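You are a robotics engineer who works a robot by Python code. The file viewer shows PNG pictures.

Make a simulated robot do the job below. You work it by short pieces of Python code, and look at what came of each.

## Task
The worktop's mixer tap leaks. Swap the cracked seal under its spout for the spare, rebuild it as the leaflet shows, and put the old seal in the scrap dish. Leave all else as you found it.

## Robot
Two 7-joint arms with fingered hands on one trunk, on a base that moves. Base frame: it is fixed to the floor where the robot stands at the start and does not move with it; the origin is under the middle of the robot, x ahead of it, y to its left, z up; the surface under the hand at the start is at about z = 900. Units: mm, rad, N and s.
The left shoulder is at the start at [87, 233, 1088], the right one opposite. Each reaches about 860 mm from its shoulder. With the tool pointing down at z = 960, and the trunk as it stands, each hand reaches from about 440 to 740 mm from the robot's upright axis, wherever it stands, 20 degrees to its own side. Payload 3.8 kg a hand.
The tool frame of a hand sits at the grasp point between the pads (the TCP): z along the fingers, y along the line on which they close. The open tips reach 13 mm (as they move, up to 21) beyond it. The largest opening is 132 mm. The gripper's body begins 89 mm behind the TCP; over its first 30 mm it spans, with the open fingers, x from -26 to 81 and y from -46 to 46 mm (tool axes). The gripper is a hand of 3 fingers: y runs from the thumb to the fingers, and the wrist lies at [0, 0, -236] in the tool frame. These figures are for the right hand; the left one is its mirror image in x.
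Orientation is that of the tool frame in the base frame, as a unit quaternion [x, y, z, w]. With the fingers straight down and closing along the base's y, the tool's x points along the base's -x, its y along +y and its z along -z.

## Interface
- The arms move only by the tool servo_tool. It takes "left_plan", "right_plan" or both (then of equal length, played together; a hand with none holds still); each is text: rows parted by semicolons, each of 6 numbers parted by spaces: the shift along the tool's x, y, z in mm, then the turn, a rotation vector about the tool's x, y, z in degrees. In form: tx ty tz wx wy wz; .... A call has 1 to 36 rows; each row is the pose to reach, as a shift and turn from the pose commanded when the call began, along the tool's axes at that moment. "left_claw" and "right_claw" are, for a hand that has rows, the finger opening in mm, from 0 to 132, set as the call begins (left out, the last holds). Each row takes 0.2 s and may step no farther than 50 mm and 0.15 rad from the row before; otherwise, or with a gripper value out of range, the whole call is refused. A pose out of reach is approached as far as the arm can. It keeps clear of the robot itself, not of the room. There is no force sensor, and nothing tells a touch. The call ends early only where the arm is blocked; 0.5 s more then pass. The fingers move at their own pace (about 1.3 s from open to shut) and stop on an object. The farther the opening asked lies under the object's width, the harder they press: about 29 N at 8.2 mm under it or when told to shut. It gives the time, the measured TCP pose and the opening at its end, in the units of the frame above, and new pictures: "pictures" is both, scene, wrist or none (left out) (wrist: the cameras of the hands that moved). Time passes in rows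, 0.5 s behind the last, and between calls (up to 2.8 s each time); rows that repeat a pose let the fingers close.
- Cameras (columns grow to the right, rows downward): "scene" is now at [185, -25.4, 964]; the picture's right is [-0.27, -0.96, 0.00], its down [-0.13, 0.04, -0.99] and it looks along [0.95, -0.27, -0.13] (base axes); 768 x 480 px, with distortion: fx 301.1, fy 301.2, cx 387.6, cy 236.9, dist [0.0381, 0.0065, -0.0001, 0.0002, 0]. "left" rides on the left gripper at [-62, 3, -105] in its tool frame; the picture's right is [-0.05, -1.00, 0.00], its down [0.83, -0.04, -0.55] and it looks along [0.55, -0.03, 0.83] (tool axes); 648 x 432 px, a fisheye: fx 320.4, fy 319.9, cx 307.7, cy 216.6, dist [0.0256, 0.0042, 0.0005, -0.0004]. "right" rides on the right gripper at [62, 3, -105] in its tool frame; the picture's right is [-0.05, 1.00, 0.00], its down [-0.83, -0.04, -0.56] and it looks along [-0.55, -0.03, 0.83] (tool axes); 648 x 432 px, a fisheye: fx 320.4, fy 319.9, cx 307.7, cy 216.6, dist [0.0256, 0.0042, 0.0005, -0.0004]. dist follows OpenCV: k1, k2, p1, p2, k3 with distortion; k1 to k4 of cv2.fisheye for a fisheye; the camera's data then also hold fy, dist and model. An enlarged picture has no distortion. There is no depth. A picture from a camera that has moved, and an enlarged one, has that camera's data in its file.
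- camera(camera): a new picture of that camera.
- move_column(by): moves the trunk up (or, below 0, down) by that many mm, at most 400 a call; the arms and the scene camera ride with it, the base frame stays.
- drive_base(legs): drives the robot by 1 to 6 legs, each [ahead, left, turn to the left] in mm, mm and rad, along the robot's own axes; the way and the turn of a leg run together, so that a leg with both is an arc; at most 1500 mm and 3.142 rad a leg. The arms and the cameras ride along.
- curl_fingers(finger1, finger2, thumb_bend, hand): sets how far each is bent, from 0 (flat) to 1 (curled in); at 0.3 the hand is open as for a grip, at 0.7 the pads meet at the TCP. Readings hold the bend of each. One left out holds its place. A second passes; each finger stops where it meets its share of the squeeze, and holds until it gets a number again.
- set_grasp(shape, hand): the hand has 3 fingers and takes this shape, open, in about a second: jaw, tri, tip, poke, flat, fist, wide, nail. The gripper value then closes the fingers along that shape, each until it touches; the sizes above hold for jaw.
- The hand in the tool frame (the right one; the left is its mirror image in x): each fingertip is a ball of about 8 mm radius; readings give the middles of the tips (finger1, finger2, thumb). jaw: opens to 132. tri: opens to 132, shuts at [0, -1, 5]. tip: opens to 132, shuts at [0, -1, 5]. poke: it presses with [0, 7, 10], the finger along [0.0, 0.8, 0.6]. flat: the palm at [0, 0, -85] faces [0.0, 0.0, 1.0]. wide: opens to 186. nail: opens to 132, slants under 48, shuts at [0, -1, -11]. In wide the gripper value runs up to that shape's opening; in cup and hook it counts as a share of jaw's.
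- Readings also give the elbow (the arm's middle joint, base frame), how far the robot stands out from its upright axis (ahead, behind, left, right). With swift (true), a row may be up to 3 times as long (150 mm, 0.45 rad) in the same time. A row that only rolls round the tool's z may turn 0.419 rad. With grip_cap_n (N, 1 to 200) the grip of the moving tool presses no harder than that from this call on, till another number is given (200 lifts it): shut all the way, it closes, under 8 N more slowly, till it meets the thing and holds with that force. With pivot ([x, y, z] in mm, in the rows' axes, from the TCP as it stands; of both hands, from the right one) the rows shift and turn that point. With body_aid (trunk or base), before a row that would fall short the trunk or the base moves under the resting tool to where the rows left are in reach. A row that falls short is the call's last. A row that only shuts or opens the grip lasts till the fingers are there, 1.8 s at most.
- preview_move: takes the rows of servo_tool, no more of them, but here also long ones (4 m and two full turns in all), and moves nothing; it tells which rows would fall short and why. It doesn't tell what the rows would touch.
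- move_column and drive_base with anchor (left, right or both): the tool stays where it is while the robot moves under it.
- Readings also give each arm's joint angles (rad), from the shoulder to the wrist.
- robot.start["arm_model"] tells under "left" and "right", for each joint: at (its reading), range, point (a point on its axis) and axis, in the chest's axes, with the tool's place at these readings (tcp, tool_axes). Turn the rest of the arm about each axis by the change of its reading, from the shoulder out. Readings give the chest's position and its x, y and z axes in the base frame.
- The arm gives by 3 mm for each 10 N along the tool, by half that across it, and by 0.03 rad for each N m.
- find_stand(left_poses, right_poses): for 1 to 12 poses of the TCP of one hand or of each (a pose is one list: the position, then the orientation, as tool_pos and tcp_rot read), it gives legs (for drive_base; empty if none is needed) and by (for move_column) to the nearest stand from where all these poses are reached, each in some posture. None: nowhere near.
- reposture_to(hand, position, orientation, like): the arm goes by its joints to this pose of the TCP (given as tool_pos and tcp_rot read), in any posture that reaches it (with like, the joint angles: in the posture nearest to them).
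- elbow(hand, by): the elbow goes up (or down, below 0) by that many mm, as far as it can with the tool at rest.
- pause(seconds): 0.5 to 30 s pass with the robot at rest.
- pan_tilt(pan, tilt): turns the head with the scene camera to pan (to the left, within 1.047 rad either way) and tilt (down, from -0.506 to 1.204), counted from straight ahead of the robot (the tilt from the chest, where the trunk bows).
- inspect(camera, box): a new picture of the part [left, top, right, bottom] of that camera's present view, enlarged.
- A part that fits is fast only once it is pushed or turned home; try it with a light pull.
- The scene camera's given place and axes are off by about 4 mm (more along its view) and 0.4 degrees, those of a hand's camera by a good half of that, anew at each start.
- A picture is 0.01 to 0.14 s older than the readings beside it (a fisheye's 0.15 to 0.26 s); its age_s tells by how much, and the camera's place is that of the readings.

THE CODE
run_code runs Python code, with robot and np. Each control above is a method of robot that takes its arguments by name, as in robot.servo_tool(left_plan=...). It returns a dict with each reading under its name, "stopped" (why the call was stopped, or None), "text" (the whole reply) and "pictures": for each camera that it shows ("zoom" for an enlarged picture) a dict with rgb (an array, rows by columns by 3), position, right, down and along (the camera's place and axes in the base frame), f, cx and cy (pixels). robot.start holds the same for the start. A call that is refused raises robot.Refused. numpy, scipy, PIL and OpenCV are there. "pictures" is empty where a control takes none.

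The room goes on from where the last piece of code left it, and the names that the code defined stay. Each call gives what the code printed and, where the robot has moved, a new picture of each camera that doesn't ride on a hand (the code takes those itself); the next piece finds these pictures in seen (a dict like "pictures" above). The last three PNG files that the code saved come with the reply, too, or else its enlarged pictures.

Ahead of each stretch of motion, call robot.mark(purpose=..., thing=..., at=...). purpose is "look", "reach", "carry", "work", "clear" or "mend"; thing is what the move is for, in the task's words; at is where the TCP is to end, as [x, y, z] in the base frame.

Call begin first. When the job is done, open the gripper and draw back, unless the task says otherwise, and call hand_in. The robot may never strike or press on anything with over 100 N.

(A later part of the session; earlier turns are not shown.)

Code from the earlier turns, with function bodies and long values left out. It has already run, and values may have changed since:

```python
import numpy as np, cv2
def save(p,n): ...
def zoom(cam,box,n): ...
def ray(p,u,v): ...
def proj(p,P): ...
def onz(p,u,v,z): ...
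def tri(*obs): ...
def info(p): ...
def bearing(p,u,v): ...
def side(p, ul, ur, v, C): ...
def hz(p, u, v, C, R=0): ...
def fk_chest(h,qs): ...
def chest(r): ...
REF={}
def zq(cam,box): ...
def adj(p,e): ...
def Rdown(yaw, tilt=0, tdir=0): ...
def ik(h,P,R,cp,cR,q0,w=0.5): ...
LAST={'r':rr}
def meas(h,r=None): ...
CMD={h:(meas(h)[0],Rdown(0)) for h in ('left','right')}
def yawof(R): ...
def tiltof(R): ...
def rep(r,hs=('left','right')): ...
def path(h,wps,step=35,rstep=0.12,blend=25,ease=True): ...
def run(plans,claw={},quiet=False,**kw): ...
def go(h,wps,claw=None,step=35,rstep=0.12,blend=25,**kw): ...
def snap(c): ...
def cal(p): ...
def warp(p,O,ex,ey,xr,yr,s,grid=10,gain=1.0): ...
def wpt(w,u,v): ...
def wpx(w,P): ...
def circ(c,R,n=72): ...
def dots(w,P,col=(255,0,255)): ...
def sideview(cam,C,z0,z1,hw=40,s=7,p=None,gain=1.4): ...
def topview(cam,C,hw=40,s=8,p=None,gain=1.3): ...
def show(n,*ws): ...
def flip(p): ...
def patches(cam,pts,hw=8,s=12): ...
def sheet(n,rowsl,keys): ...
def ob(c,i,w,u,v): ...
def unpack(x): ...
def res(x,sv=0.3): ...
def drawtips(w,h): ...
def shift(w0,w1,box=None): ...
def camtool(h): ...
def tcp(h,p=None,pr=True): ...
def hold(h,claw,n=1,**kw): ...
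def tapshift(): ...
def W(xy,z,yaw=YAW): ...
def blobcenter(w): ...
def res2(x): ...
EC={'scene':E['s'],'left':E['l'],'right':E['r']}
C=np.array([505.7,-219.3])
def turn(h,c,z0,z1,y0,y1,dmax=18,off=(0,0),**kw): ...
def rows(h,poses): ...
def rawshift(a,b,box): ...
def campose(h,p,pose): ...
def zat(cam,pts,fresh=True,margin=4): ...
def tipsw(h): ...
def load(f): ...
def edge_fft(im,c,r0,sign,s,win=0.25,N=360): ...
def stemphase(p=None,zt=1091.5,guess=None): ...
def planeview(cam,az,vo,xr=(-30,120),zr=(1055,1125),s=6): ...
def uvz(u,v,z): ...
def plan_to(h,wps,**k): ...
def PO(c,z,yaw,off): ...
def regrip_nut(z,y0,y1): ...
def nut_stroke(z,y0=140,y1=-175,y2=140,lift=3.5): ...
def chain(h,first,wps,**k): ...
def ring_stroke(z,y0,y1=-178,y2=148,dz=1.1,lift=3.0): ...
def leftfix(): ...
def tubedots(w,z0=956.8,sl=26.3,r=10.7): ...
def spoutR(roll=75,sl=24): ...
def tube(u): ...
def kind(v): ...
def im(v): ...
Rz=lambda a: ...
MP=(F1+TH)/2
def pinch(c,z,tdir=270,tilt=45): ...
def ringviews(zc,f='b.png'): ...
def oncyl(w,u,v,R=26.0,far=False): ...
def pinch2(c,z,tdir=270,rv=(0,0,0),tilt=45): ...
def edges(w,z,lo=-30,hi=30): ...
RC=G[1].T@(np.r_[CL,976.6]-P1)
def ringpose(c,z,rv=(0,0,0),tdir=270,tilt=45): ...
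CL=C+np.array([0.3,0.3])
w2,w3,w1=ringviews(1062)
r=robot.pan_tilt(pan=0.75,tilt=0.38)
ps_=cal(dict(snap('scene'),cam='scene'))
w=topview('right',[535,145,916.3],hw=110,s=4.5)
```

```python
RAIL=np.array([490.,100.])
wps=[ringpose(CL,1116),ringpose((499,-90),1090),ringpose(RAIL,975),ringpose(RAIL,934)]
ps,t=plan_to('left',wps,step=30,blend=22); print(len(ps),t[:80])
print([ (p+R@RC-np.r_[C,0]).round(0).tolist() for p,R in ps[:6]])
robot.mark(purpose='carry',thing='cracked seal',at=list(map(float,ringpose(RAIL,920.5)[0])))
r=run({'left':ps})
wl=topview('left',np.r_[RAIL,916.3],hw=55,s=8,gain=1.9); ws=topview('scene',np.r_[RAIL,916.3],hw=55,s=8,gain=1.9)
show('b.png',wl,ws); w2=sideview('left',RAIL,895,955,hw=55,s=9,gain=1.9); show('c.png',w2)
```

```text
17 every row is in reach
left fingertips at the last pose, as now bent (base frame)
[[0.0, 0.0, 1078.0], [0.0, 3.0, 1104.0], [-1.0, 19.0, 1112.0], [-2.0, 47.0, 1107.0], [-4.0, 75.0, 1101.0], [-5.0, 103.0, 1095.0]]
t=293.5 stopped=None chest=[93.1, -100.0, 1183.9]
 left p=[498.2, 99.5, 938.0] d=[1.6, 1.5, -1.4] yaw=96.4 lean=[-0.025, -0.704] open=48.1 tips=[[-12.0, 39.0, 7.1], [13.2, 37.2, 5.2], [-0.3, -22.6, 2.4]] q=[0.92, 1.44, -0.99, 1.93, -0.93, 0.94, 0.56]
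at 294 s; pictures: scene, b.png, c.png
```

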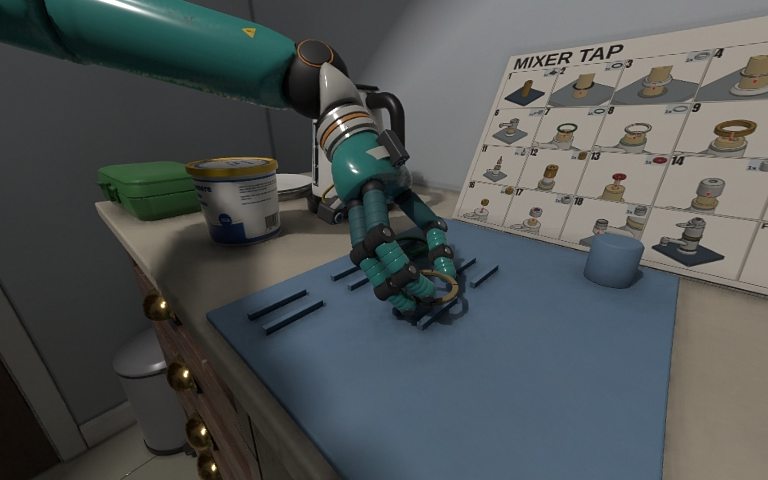

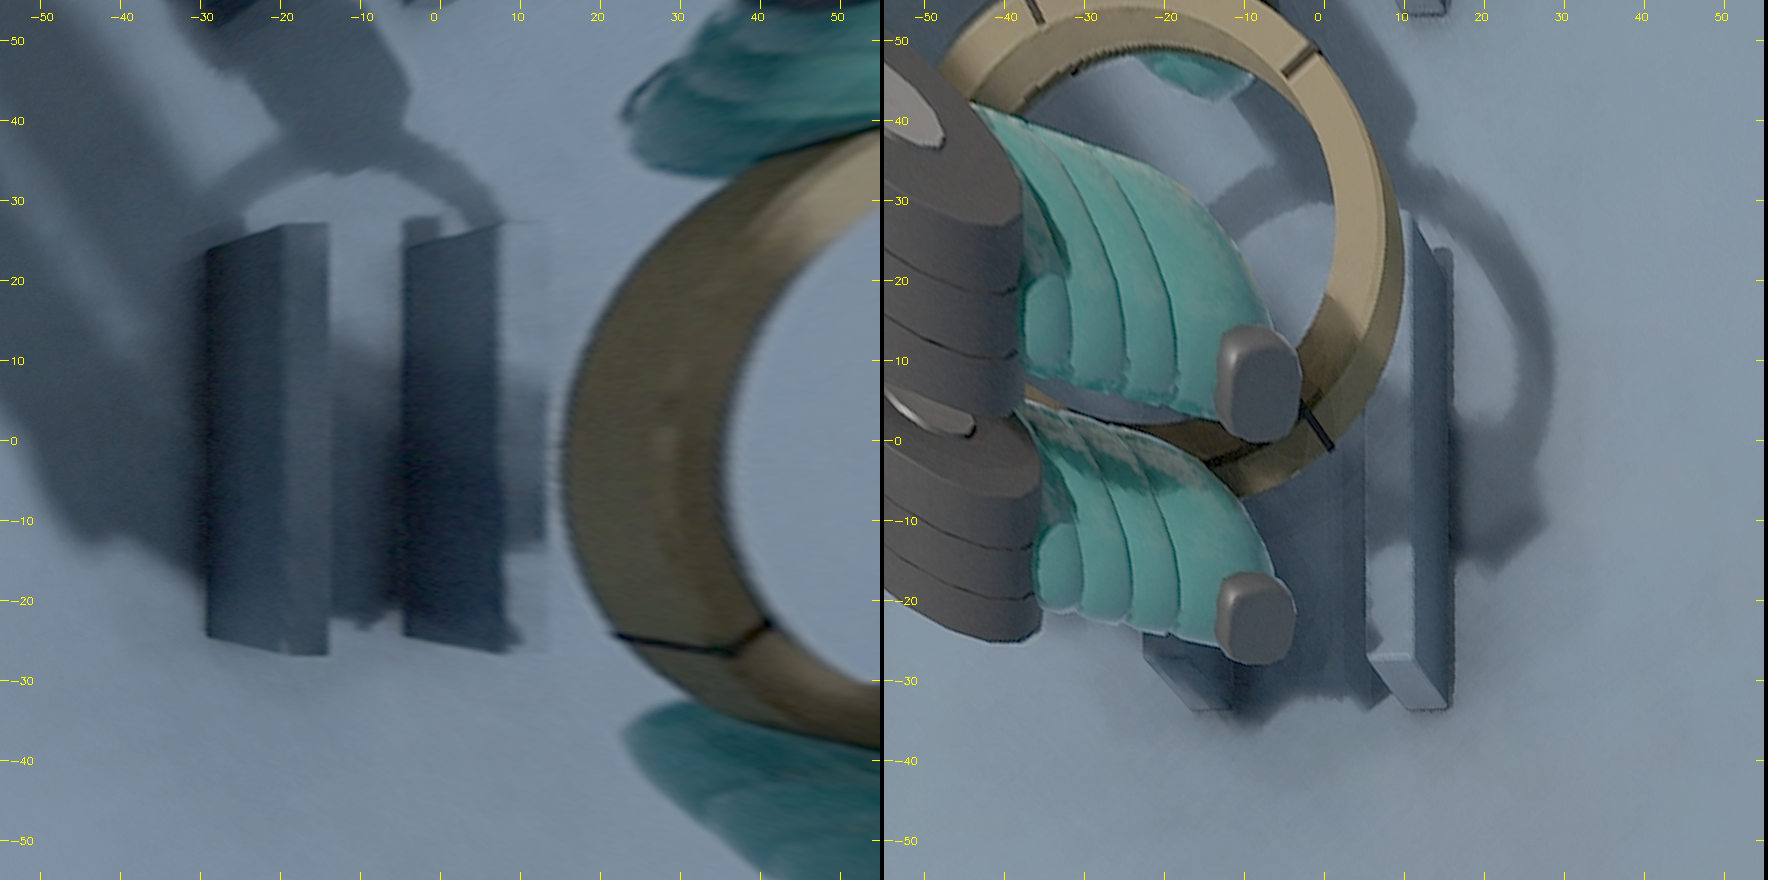

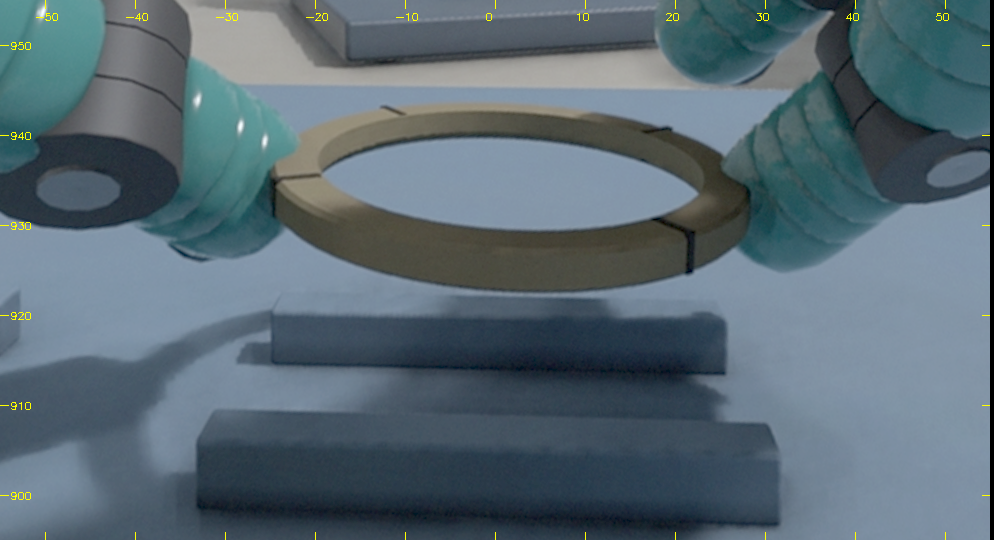

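```python
RAILc=RAIL+np.array([0.8,0])
r=go('left',[ringpose(RAILc,918.8)],step=6)
w2=sideview('left',RAIL,895,945,hw=55,s=9,gain=1.9)
robot.mark(purpose='clear',thing='cracked seal',at=list(map(float,CMD['left'][0])))
r=robot.curl_fingers(finger1=0.49,thumb_bend=0.575,hand='left'); LAST['r']=r; rep(r,['left'])
w3=sideview('left',RAIL,895,945,hw=55,s=9,gain=1.9); show('c.png',w2,w3)
```

```text
t=294.5 stopped=None chest=[93.1, -100.0, 1183.9]
 left p=[498.4, 99.3, 925.1] d=[1.0, 1.3, 0.9] yaw=96.4 lean=[-0.025, -0.704] open=48.1 tips=[[-12.0, 39.0, 7.1], [13.2, 37.2, 5.2], [-0.3, -22.6, 2.4]] q=[0.9, 1.42, -1.0, 1.91, -0.94, 0.93, 0.54]
t=295.7 stopped=None chest=[93.0, -100.0, 1184.0]
 left p=[499.8, 100.2, 926.1] d=[2.4, 2.2, 1.9] yaw=96.4 lean=[-0.018, -0.706] open=59.5 tips=[[-12.0, 41.1, 6.6], [13.2, 37.2, 5.2], [-0.3, -32.9, 4.6]] q=[0.9, 1.42, -1.0, 1.91, -0.94, 0.93, 0.54]
at 296 s; pictures: scene, c.png
```

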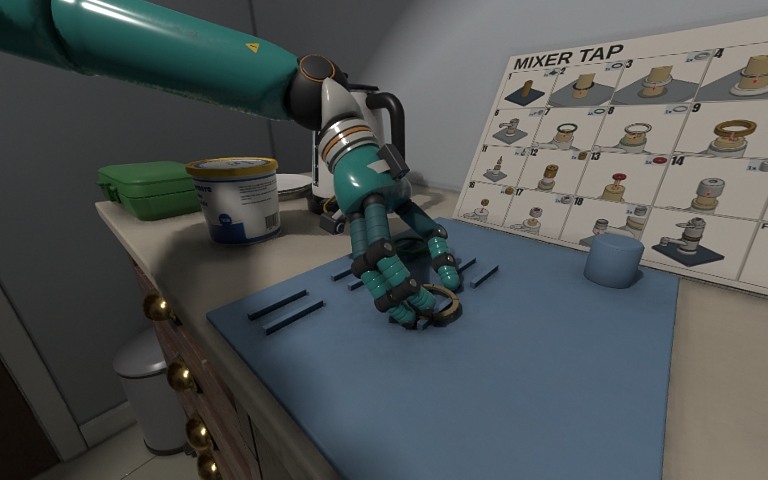

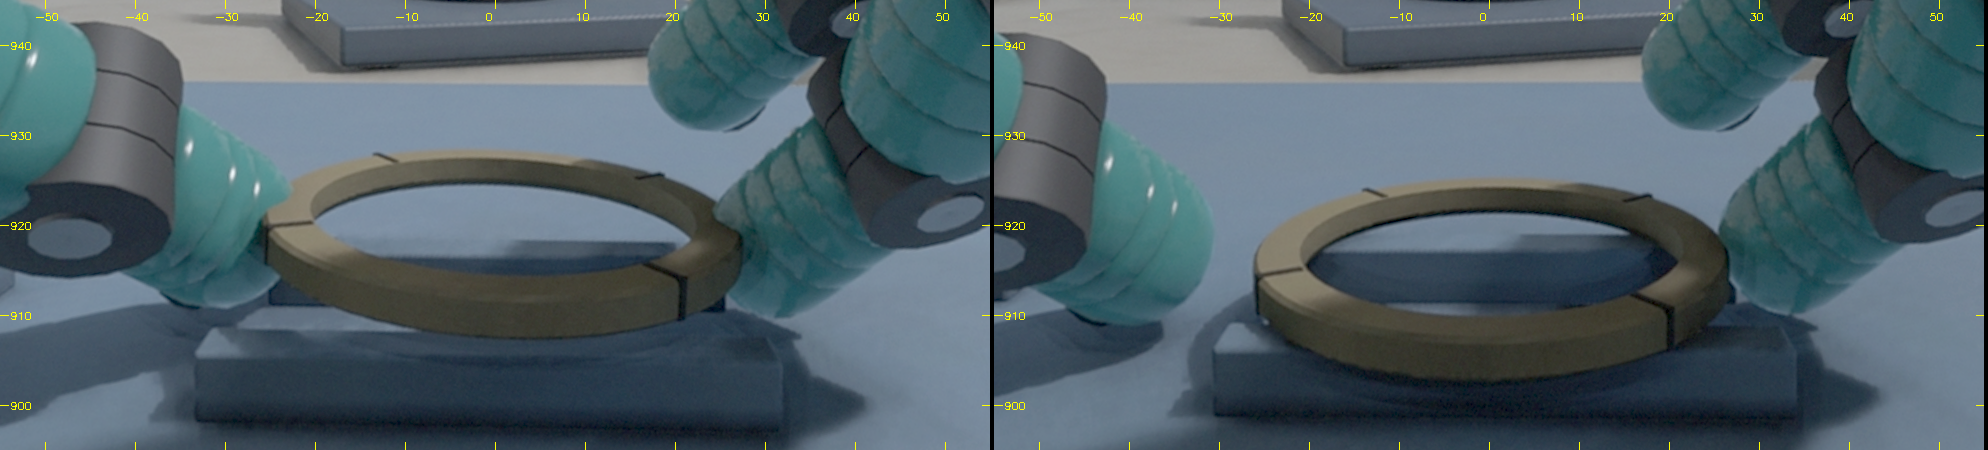

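```python
SP=np.array([582.,191.3]); TD=340
c0=CMD['left']
wps=[(c0[0]+[-2,2,14],c0[1]),pinch(RAIL+[12,18],958,283),pinch(SP+[-12,-8],955,330),pinch(SP,930,TD)]
ps,t=plan_to('left',wps,step=22,rstep=0.125,blend=12); print(len(ps),t[:80])
for p,R in ps: print((p+R@MP).round(0),(p+R@np.array([-62,3,-105])).round(0),(p+R@np.array([0,0,-236])).round(0))
robot.mark(purpose='reach',thing='spare seal',at=list(map(float,pinch(SP,918.3,TD)[0])))
r=run({'left':ps},{'left':68})
wl=topview('left',np.r_[SP,918.3],hw=50,s=8,gain=1.9); w2=sideview('left',SP,895,955,hw=55,s=9,gain=1.9)
dots(wl,circ(np.r_[SP,918.3],26.0)); dots(w2,circ(np.r_[SP,918.3],26.0))
show('c.png',wl,w2)
```

```text
12 every row is in reach
left fingertips at the last pose, as now bent (base frame)
[496. 102. 929.] [485. 217. 967.] [ 502.  267. 1102.]
[498. 110. 944.] [475. 223. 982.] [ 487.  274. 1117.]
[503. 118. 956.] [466. 228. 994.] [ 472.  280. 1129.]
[512. 128. 958.] [462. 232. 996.] [ 461.  285. 1131.]
[522. 138. 957.] [460. 235. 995.] [ 453.  287. 1130.]
[532. 147. 957.] [459. 237. 995.] [ 445.  287. 1130.]
[542. 157. 956.] [459. 237. 994.] [ 439.  285. 1129.]
[553. 167. 956.] [460. 236. 994.] [ 434.  282. 1129.]
[563. 176. 955.] [462. 234. 993.] [ 431.  276. 1129.]
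[572. 185. 949.] [466. 229. 987.] [ 430.  268. 1123.]
[579. 189. 936.] [468. 223. 974.] [ 429.  258. 1109.]
[582. 191. 930.] [470. 221. 968.] [ 429.  254. 1103.]
t=298.7 stopped=None chest=[94.3, -99.7, 1184.2]
 left p=[583.9, 193.3, 935.2] d=[-0.3, 1.9, -1.2] yaw=166.2 lean=[0.654, -0.266] open=68.7 tips=[[-11.5, 42.1, 5.1], [11.0, 41.8, 4.8], [0.5, -43.9, 3.7]] q=[0.86, 1.61, -1.05, 2.22, -2.32, 0.6, 2.66]
at 299 s; pictures: scene, c.png
```

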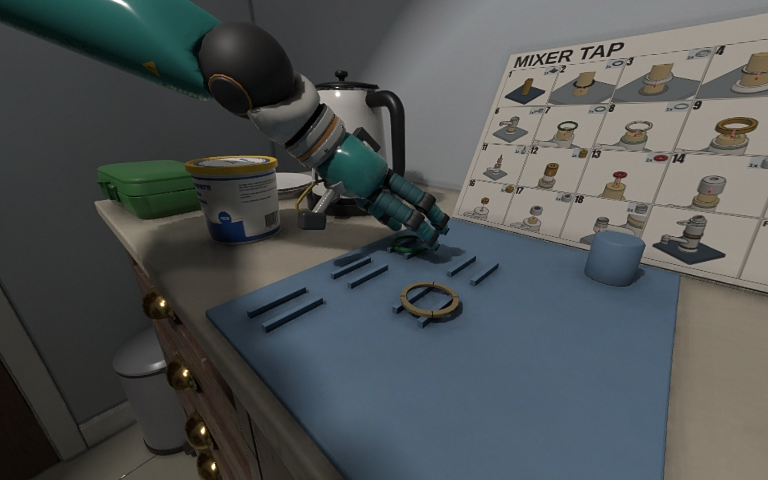

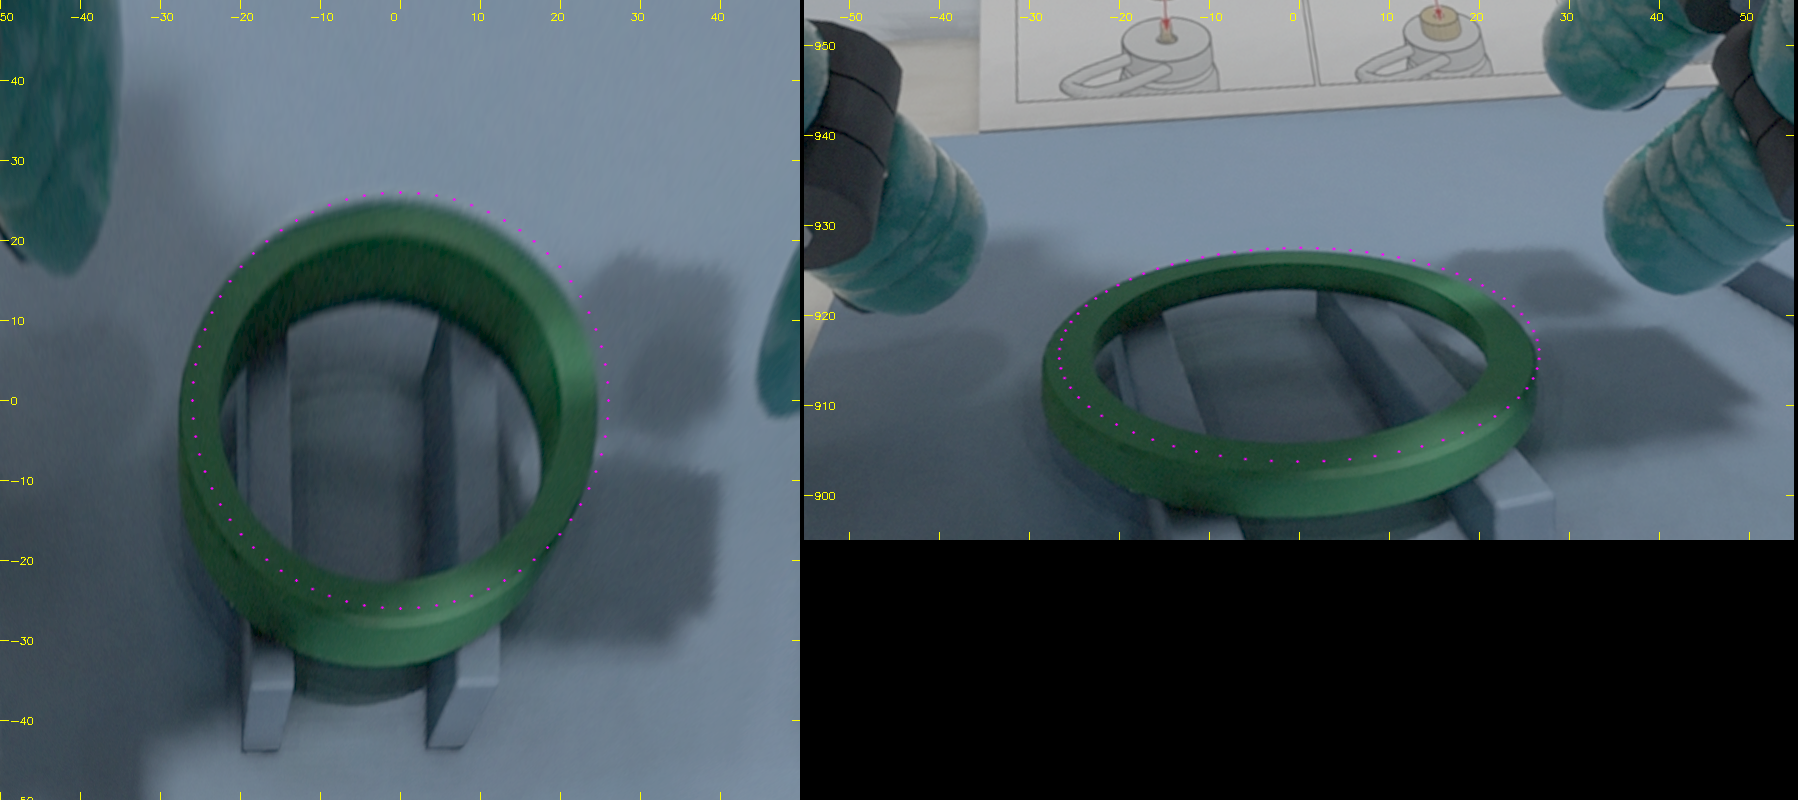

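```python
SP=np.array([581.,192.3]); ZG=918.5
r=go('left',[pinch(SP,ZG,TD)],claw=60,step=5)
wa=sideview('left',SP,895,945,hw=50,s=9,gain=1.9)
r=robot.curl_fingers(finger1=0.563,thumb_bend=0.572,hand='left'); LAST['r']=r; rep(r,['left']); print(r['left_bend'])
wb=sideview('left',SP,895,945,hw=50,s=9,gain=1.9); show('c.png',wa,wb)
```

```text
t=299.9 stopped=None chest=[94.0, -100.0, 1184.2]
 left p=[586.3, 192.9, 926.6] d=[3.1, 0.5, 1.7] yaw=166.2 lean=[0.655, -0.265] open=58.5 tips=[[-12.5, 37.7, 5.3], [11.5, 37.1, 4.5], [0.2, -36.9, 4.7]] q=[0.84, 1.59, -1.04, 2.2, -2.36, 0.59, 2.67]
t=300.9 stopped=None chest=[94.0, -99.9, 1184.2]
 left p=[585.3, 194.2, 926.2] d=[2.1, 1.8, 1.3] yaw=166.3 lean=[0.657, -0.262] open=49.4 tips=[[-12.3, 31.1, 5.8], [11.5, 37.1, 4.5], [-0.3, -31.7, 4.9]] q=[0.84, 1.6, -1.04, 2.2, -2.36, 0.59, 2.67]
[0.55, 0.52, 0.58]
at 301 s; pictures: scene, c.png
```

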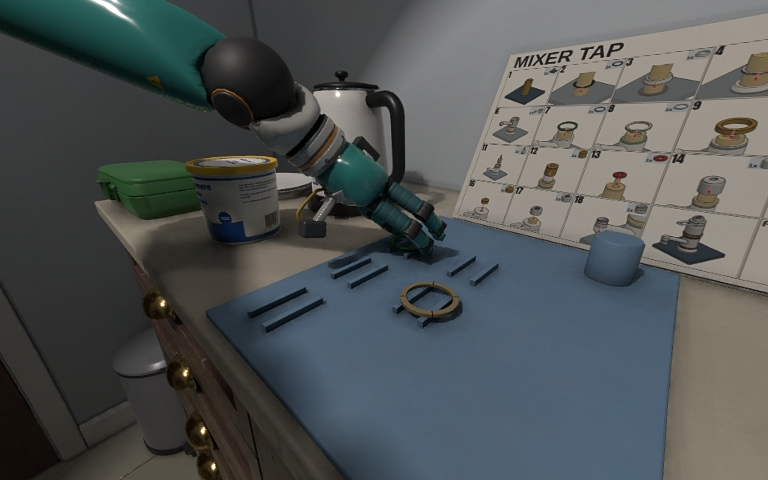

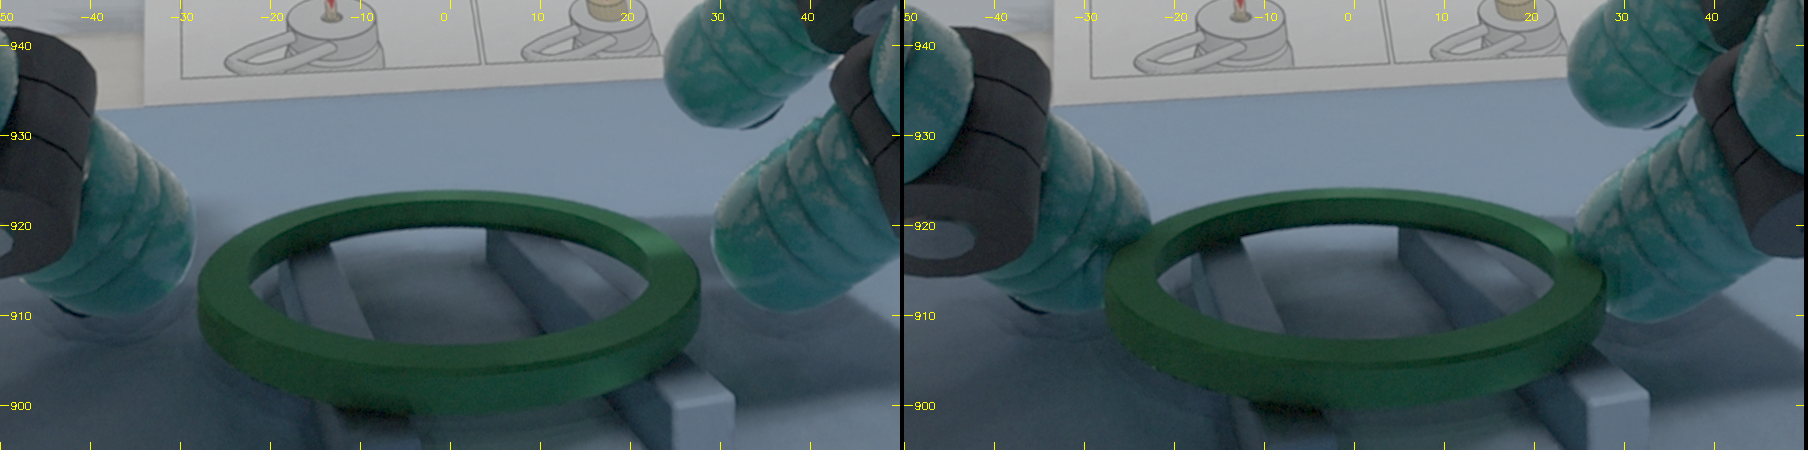

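```python
fw=np.array([np.cos(np.radians(TD)),np.sin(np.radians(TD))]); SP2=SP-4.3*fw
robot.mark(purpose='mend',thing='spare seal',at=list(map(float,pinch(SP2,ZG,TD)[0])))
r=robot.curl_fingers(finger1=0.525,thumb_bend=0.535,hand='left'); LAST['r']=r; rep(r,['left'])
r=run({'left':[pinch(SP-2.5*fw,ZG+0.4,TD),pinch(SP2,ZG,TD)]})
wa=sideview('left',SP2,895,945,hw=50,s=9,gain=1.9); show('c.png',wa)
```

```text
t=302.3 stopped=None chest=[93.9, -101.2, 1182.8]
 left p=[585.2, 194.1, 928.5] d=[2.0, 1.7, 3.6] yaw=166.3 lean=[0.659, -0.258] open=65.5 tips=[[-12.3, 36.8, 5.2], [11.5, 37.1, 4.5], [0.5, -42.6, 5.4]] q=[0.84, 1.6, -1.04, 2.21, -2.36, 0.6, 2.67]
t=303.0 stopped=None chest=[94.2, -101.4, 1182.8]
 left p=[582.4, 196.3, 928.3] d=[3.3, 2.5, 3.4] yaw=165.9 lean=[0.659, -0.262] open=64.7 tips=[[-12.3, 36.8, 5.2], [11.5, 37.1, 4.5], [0.1, -41.3, 5.6]] q=[0.83, 1.61, -1.04, 2.22, -2.38, 0.59, 2.68]
at 303 s; pictures: scene, c.png
```

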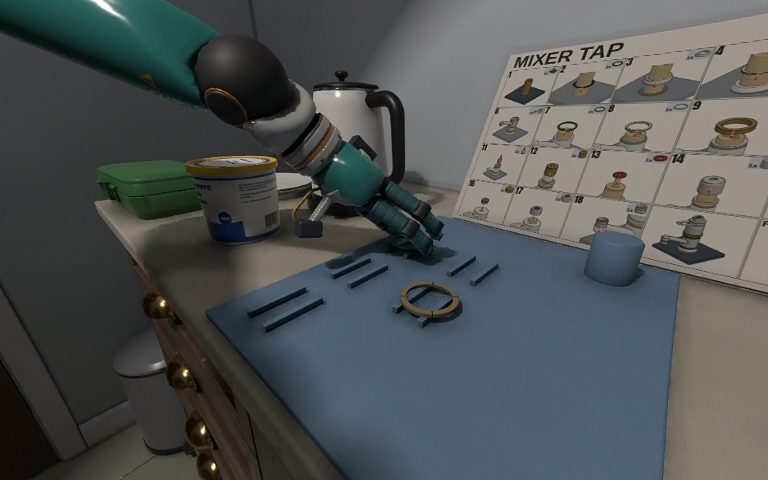

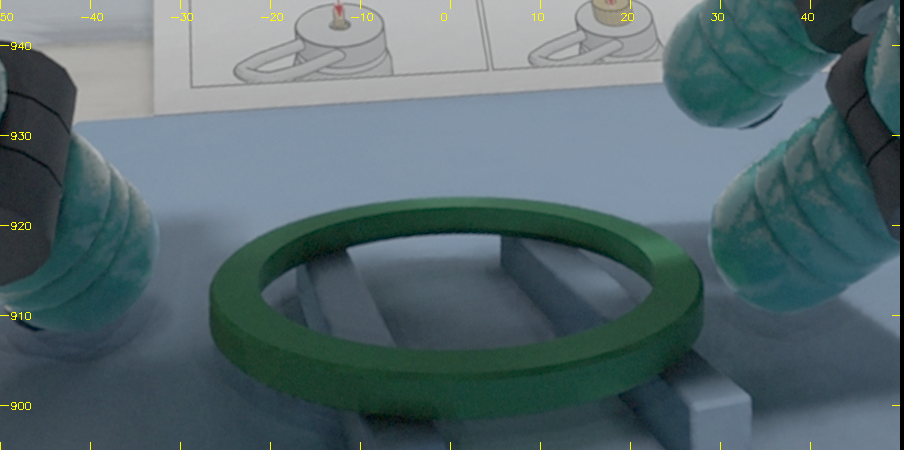

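```python
SP2=SP-3.8*fw+np.array([0.2,0.5])*0; ZG=919.4
r=run({'left':[pinch(SP2,ZG+0.5,TD),pinch(SP2,ZG,TD)]},{'left':57})
wa=sideview('left',SP2,895,945,hw=50,s=9,gain=1.9); show('c.png',wa)
```

```text
t=303.9 stopped=None chest=[94.2, -101.4, 1182.8]
 left p=[581.6, 195.7, 926.3] d=[2.0, 2.0, 0.5] yaw=166.2 lean=[0.655, -0.265] open=54.1 tips=[[-11.9, 35.9, 4.6], [11.7, 35.4, 5.8], [0.1, -35.1, 2.9]] q=[0.83, 1.61, -1.04, 2.21, -2.36, 0.58, 2.67]
at 304 s; pictures: scene, c.png
```

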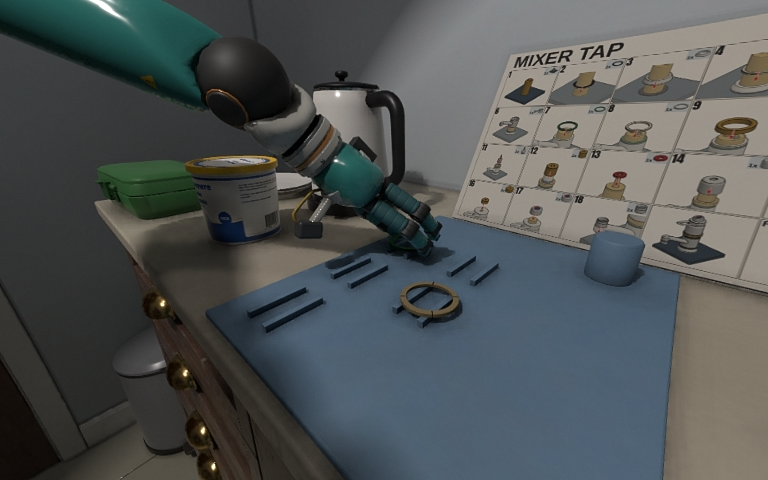

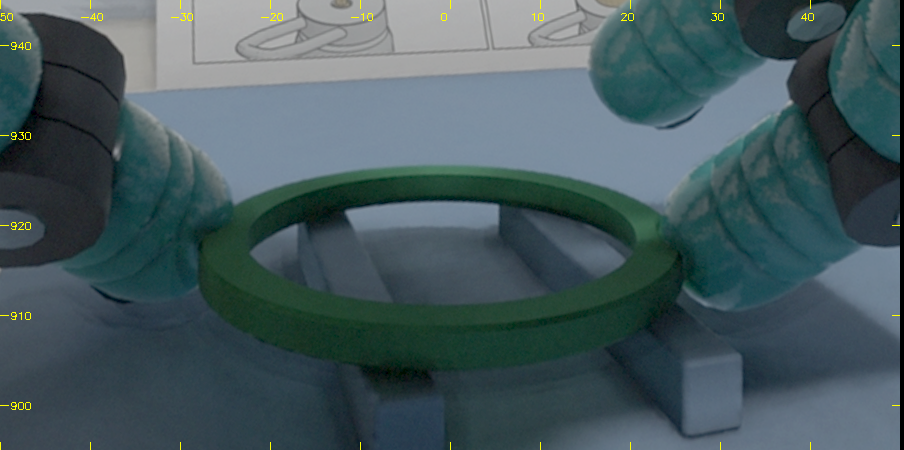

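```python
wa=sideview('left',SP2,895,945,hw=50,s=9,gain=1.9); show('c.png',wa)
r=robot.camera(camera='scene'); print({k:r[k] for k in r if 'left' in k or k=='t'})
```

```text
{}
at 304 s; pictures: c.png
```

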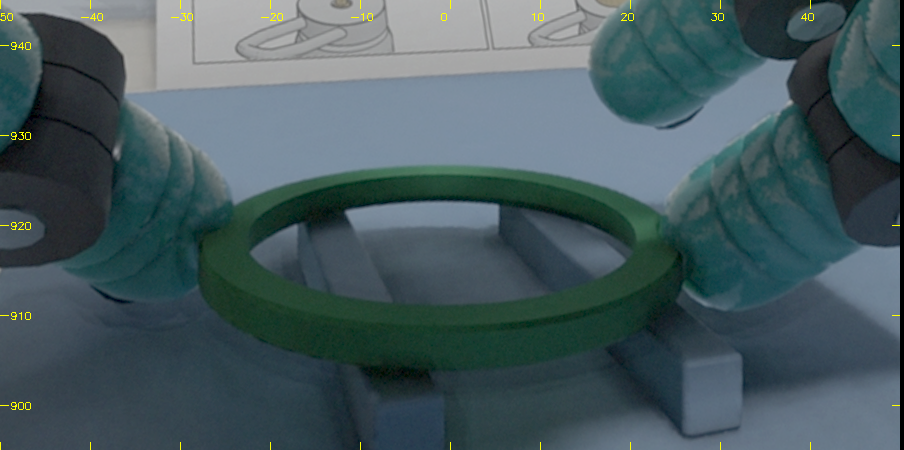

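```python
r=robot.curl_fingers(finger2=0.5,hand='left'); LAST['r']=r; rep(r,['left']); print(r['left_bend'])
wa=sideview('left',SP2,895,945,hw=50,s=9,gain=1.9); show('c.png',wa)
```

```text
t=304.8 stopped=None chest=[94.1, -101.5, 1182.8]
 left p=[581.3, 195.9, 928.0] d=[1.7, 2.2, 2.2] yaw=166.2 lean=[0.655, -0.263] open=60.7 tips=[[-11.8, 37.5, 5.1], [11.5, 41.4, 4.6], [-0.2, -37.8, 4.0]] q=[0.83, 1.61, -1.04, 2.21, -2.36, 0.58, 2.67]
[0.52, 0.5, 0.53]
at 305 s; pictures: scene, c.png
```

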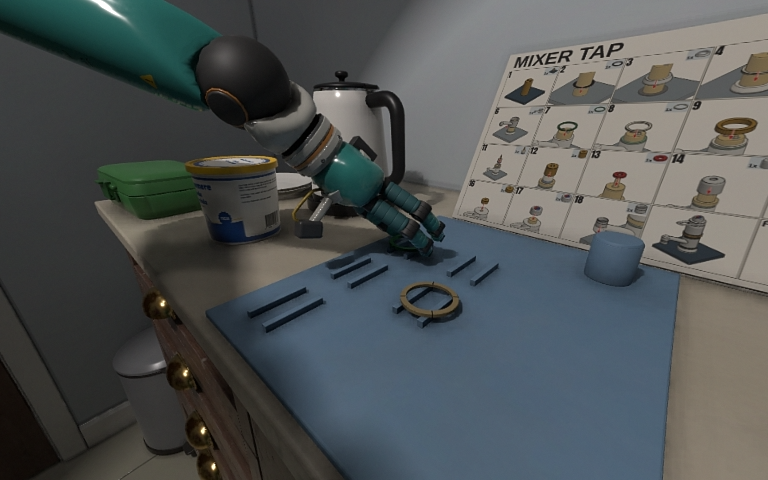

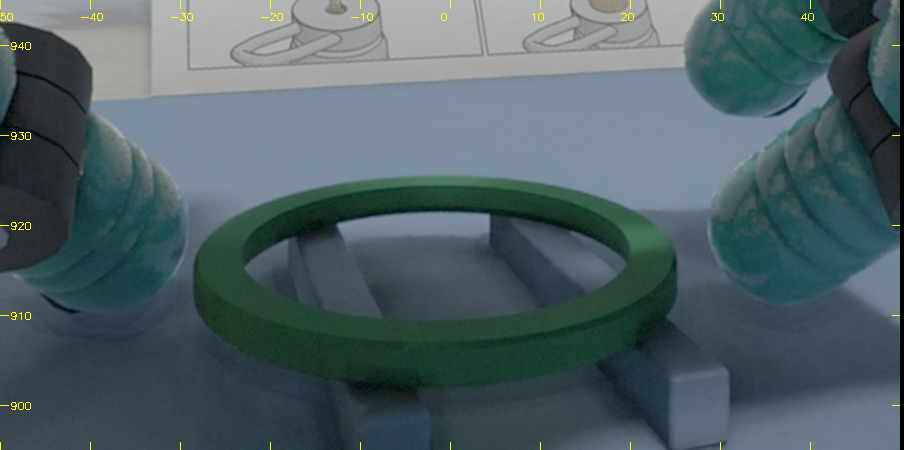

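```python
robot.mark(purpose='reach',thing='spare seal',at=list(map(float,CMD['left'][0])))
r=robot.curl_fingers(finger1=0.565,thumb_bend=0.574,hand='left'); LAST['r']=r; rep(r,['left']); print(r['left_bend'])
wa=sideview('left',SP2,895,945,hw=50,s=9,gain=1.9); show('c.png',wa)
```

```text
t=306.1 stopped=None chest=[94.1, -101.3, 1182.8]
 left p=[582.1, 196.0, 926.2] d=[2.5, 2.3, 0.4] yaw=166.4 lean=[0.657, -0.262] open=49.0 tips=[[-12.0, 33.1, 5.3], [11.5, 41.4, 4.6], [0.3, -30.7, 5.4]] q=[0.83, 1.61, -1.04, 2.21, -2.36, 0.58, 2.67]
[0.55, 0.5, 0.58]
at 306 s; pictures: scene, c.png
```

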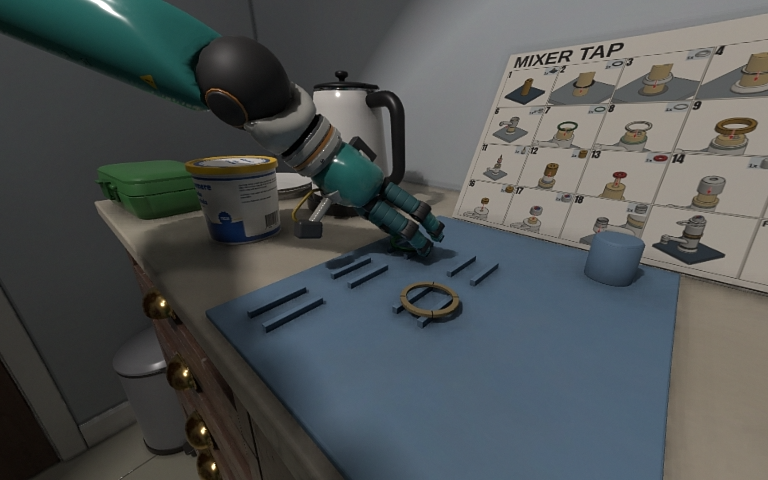

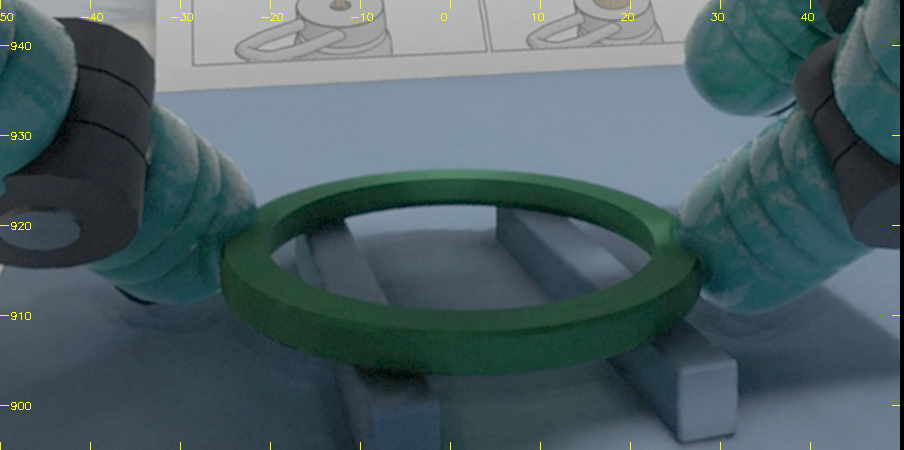

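```python
G=CMD['left']; rt=np.array([-0.26,-0.97]); RC=G[1].T@(np.r_[SP2+1.4*rt+0.7*fw,917.6]-G[0]); print(RC)
CL=C+np.array([-0.8,0.0])
wps=[ringpose(SP2,950,tdir=TD),ringpose((545,20),1070,tdir=300),ringpose(C+[2,60],1118,tdir=272),ringpose(CL,1116),ringpose(CL,1062)]
ps,t=plan_to('left',wps,step=28,rstep=0.11,blend=16); print(len(ps),t[:80])
print([ (p+R@RC-np.r_[C,0]).round(0).tolist() for p,R in ps[-8:]])
robot.mark(purpose='carry',thing='spare seal',at=list(map(float,ringpose(CL,940)[0])))
r=run({'left':ps})
r=robot.pan_tilt(pan=-0.55,tilt=0.38); LAST['r']=r
w2,w3,w1=ringviews(1060); print(edges(w2,1042))
```

```text
[-6.9226  0.8622  4.9861]
21 every row is in reach
left fingertips at the last pose, as now bent (base frame)
[[13.0, 115.0, 1103.0], [8.0, 88.0, 1110.0], [3.0, 62.0, 1116.0], [1.0, 34.0, 1117.0], [-0.0, 8.0, 1114.0], [-1.0, 0.0, 1094.0], [-1.0, 0.0, 1072.0], [-1.0, 0.0, 1062.0]]
t=310.7 stopped=None chest=[93.2, -101.2, 1182.5]
 left p=[509.0, -218.7, 1070.8] d=[1.9, 1.8, 0.6] yaw=96.1 lean=[-0.023, -0.709] open=49.1 tips=[[-12.0, 31.9, 5.7], [11.5, 41.4, 4.6], [0.3, -30.7, 5.4]] q=[1.54, 0.72, -1.1, 1.83, -1.4, 0.93, 1.56]
(np.float64(-18.75), np.float64(22.75))
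at 313 s; pictures: scene, b.png
```

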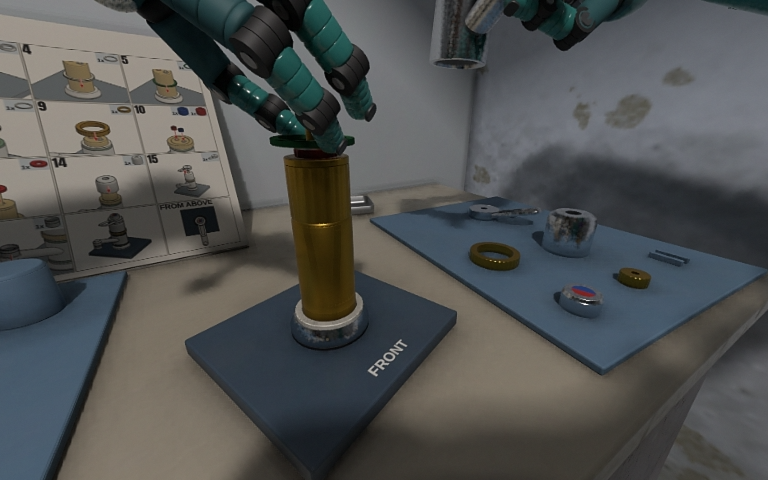

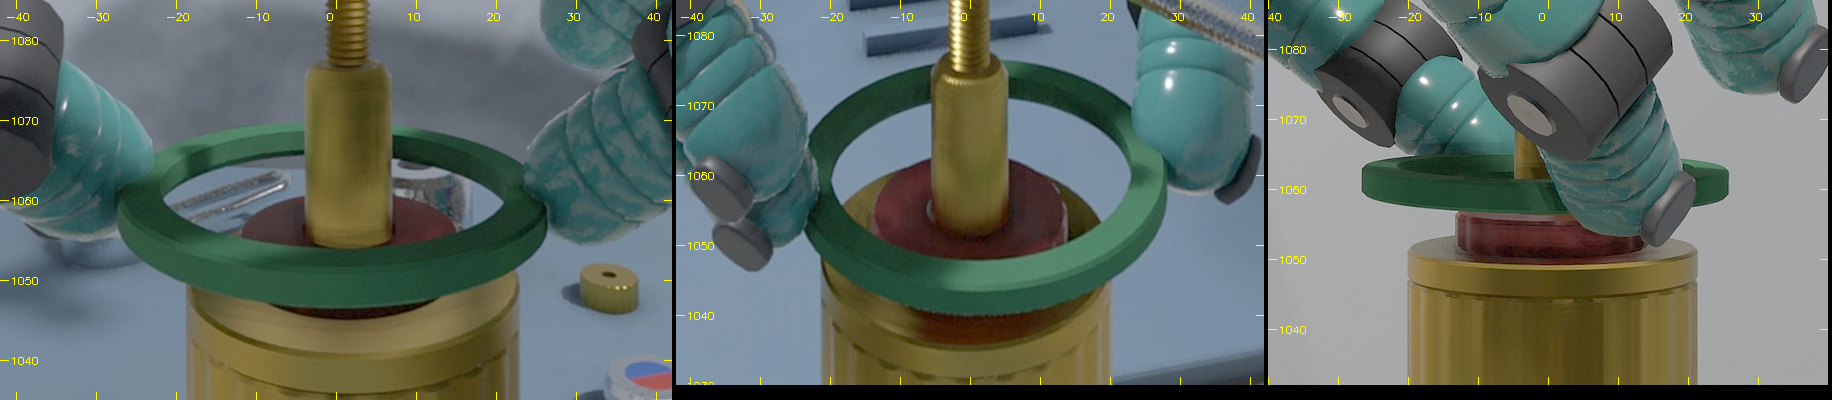

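```python
CL=CL+np.array([-2.65,-0.15])
r=run({'left':[ringpose(CL,1059),ringpose(CL,1056.8)]})
def ringbig(zc,f='b.png',g='c.png'):
    w2=sideview('left',C,zc-22,zc+14,hw=34,s=14,gain=1.9); w3=sideview('right',C,zc-28,zc+20,hw=34,s=14,gain=1.9); w1=sideview('scene',C,zc-16,zc+12,hw=34,s=20,gain=1.9)
    show(f,w2,w3); show(g,w1); return w2,w3,w1
def gext(w,thr=12):
    a=w['raw'].astype(float); g=a[...,1]-np.maximum(a[...,0],a[...,2]*1.12); m=(g>thr); m=cv2.morphologyEx(m.astype(np.uint8),cv2.MORPH_OPEN,np.ones((3,3),np.uint8))
    xs=np.where(m.sum(0)>8)[0]; return w['xr'][0]+xs[0]/w['s'],w['xr'][0]+(xs[-1]+1)/w['s']
w2,w3,w1=ringbig(1056)
for w,z in ((w2,1038),(w3,1033),(w1,1044)): e_=edges(w,z); print(np.round(e_,2),np.mean(e_).round(2),np.round(gext(w),2))
```

```text
t=313.2 stopped=None chest=[94.3, -101.6, 1183.8]
 left p=[506.2, -217.8, 1064.5] d=[1.8, 2.9, -0.5] yaw=96.1 lean=[-0.023, -0.709] open=49.1 tips=[[-12.0, 31.9, 5.7], [11.5, 41.4, 4.6], [0.3, -30.7, 5.4]] q=[1.55, 0.72, -1.12, 1.85, -1.41, 0.91, 1.57]
[-18.5   22.79] 2.14 [-23.86  28.36]
[-21.14  20.21] -0.46 [-25.5   25.21]
[-19.55  21.25] 0.85 [-25.9   26.75]
at 313 s; pictures: scene, b.png, c.png
```

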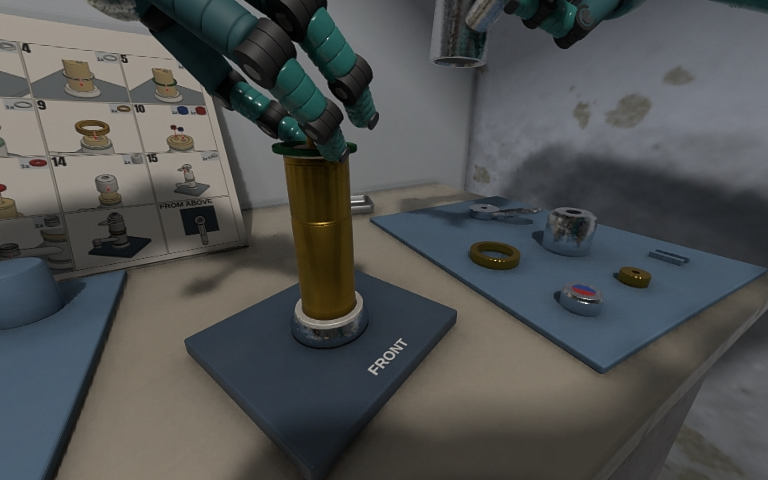

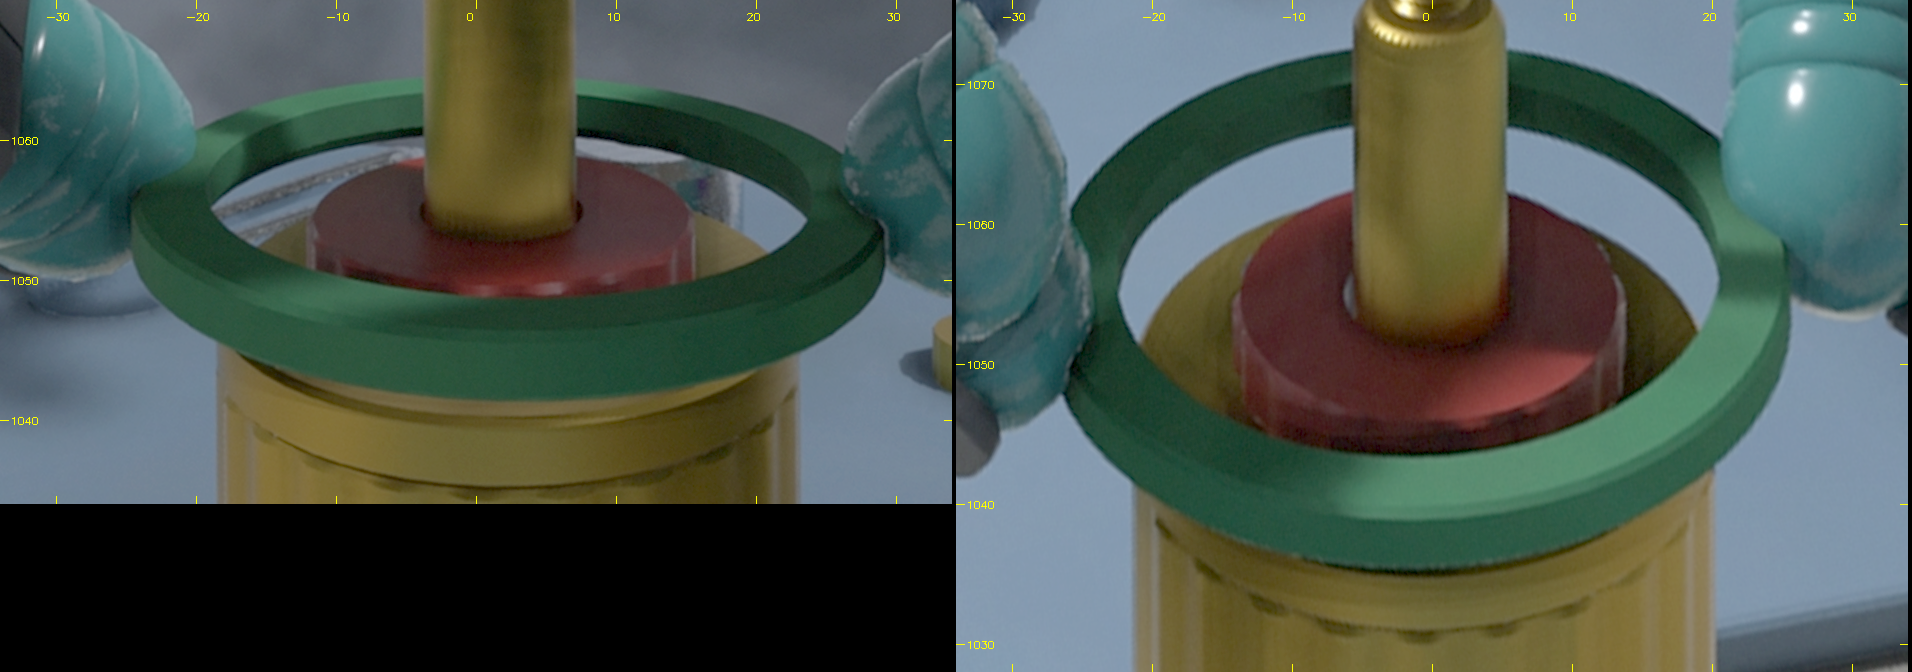

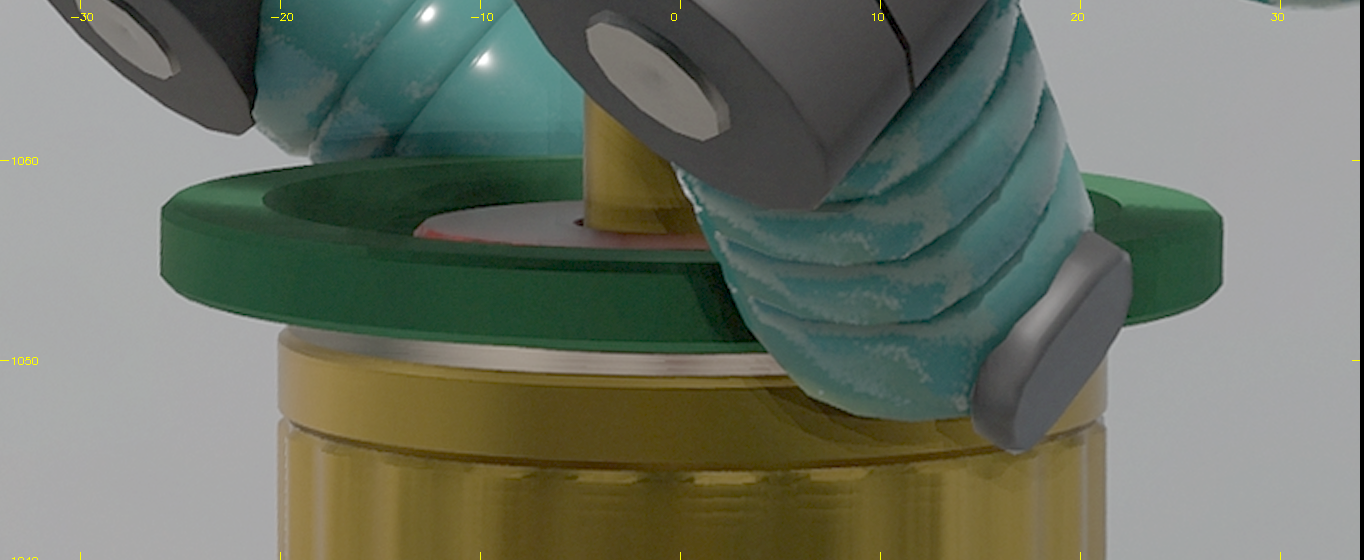

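```python
r=run({'left':[ringpose(CL,z) for z in (1055,1052,1048,1043,1037,1031,1026,1023)]})
def rcheck(zc):
    w2=sideview('left',C,zc-22,zc+18,hw=36,s=12,gain=1.9); w1=sideview('scene',C,zc-24,zc+16,hw=36,s=12,gain=1.9)
    show('b.png',w2,w1)
    for w,z in ((w2,zc+14),(w1,zc-21)): e_=edges(w,z); print(np.round(e_,2),np.mean(e_).round(2),np.round(gext(w),2))
rcheck(1023)
```

```text
t=315.1 stopped=None chest=[94.5, -101.7, 1183.8]
 left p=[505.3, -218.7, 1031.5] d=[0.9, 2.0, 0.3] yaw=96.1 lean=[-0.023, -0.709] open=49.1 tips=[[-11.9, 31.5, 6.3], [11.5, 41.4, 4.6], [0.7, -30.9, 5.8]] q=[1.5, 0.71, -1.16, 1.86, -1.47, 0.87, 1.56]
[-20.33  21.25] 0.46 [-24.58  27.92]
[-20.25  21.42] 0.58 [-25.67  27.33]
at 315 s; pictures: scene, b.png
```

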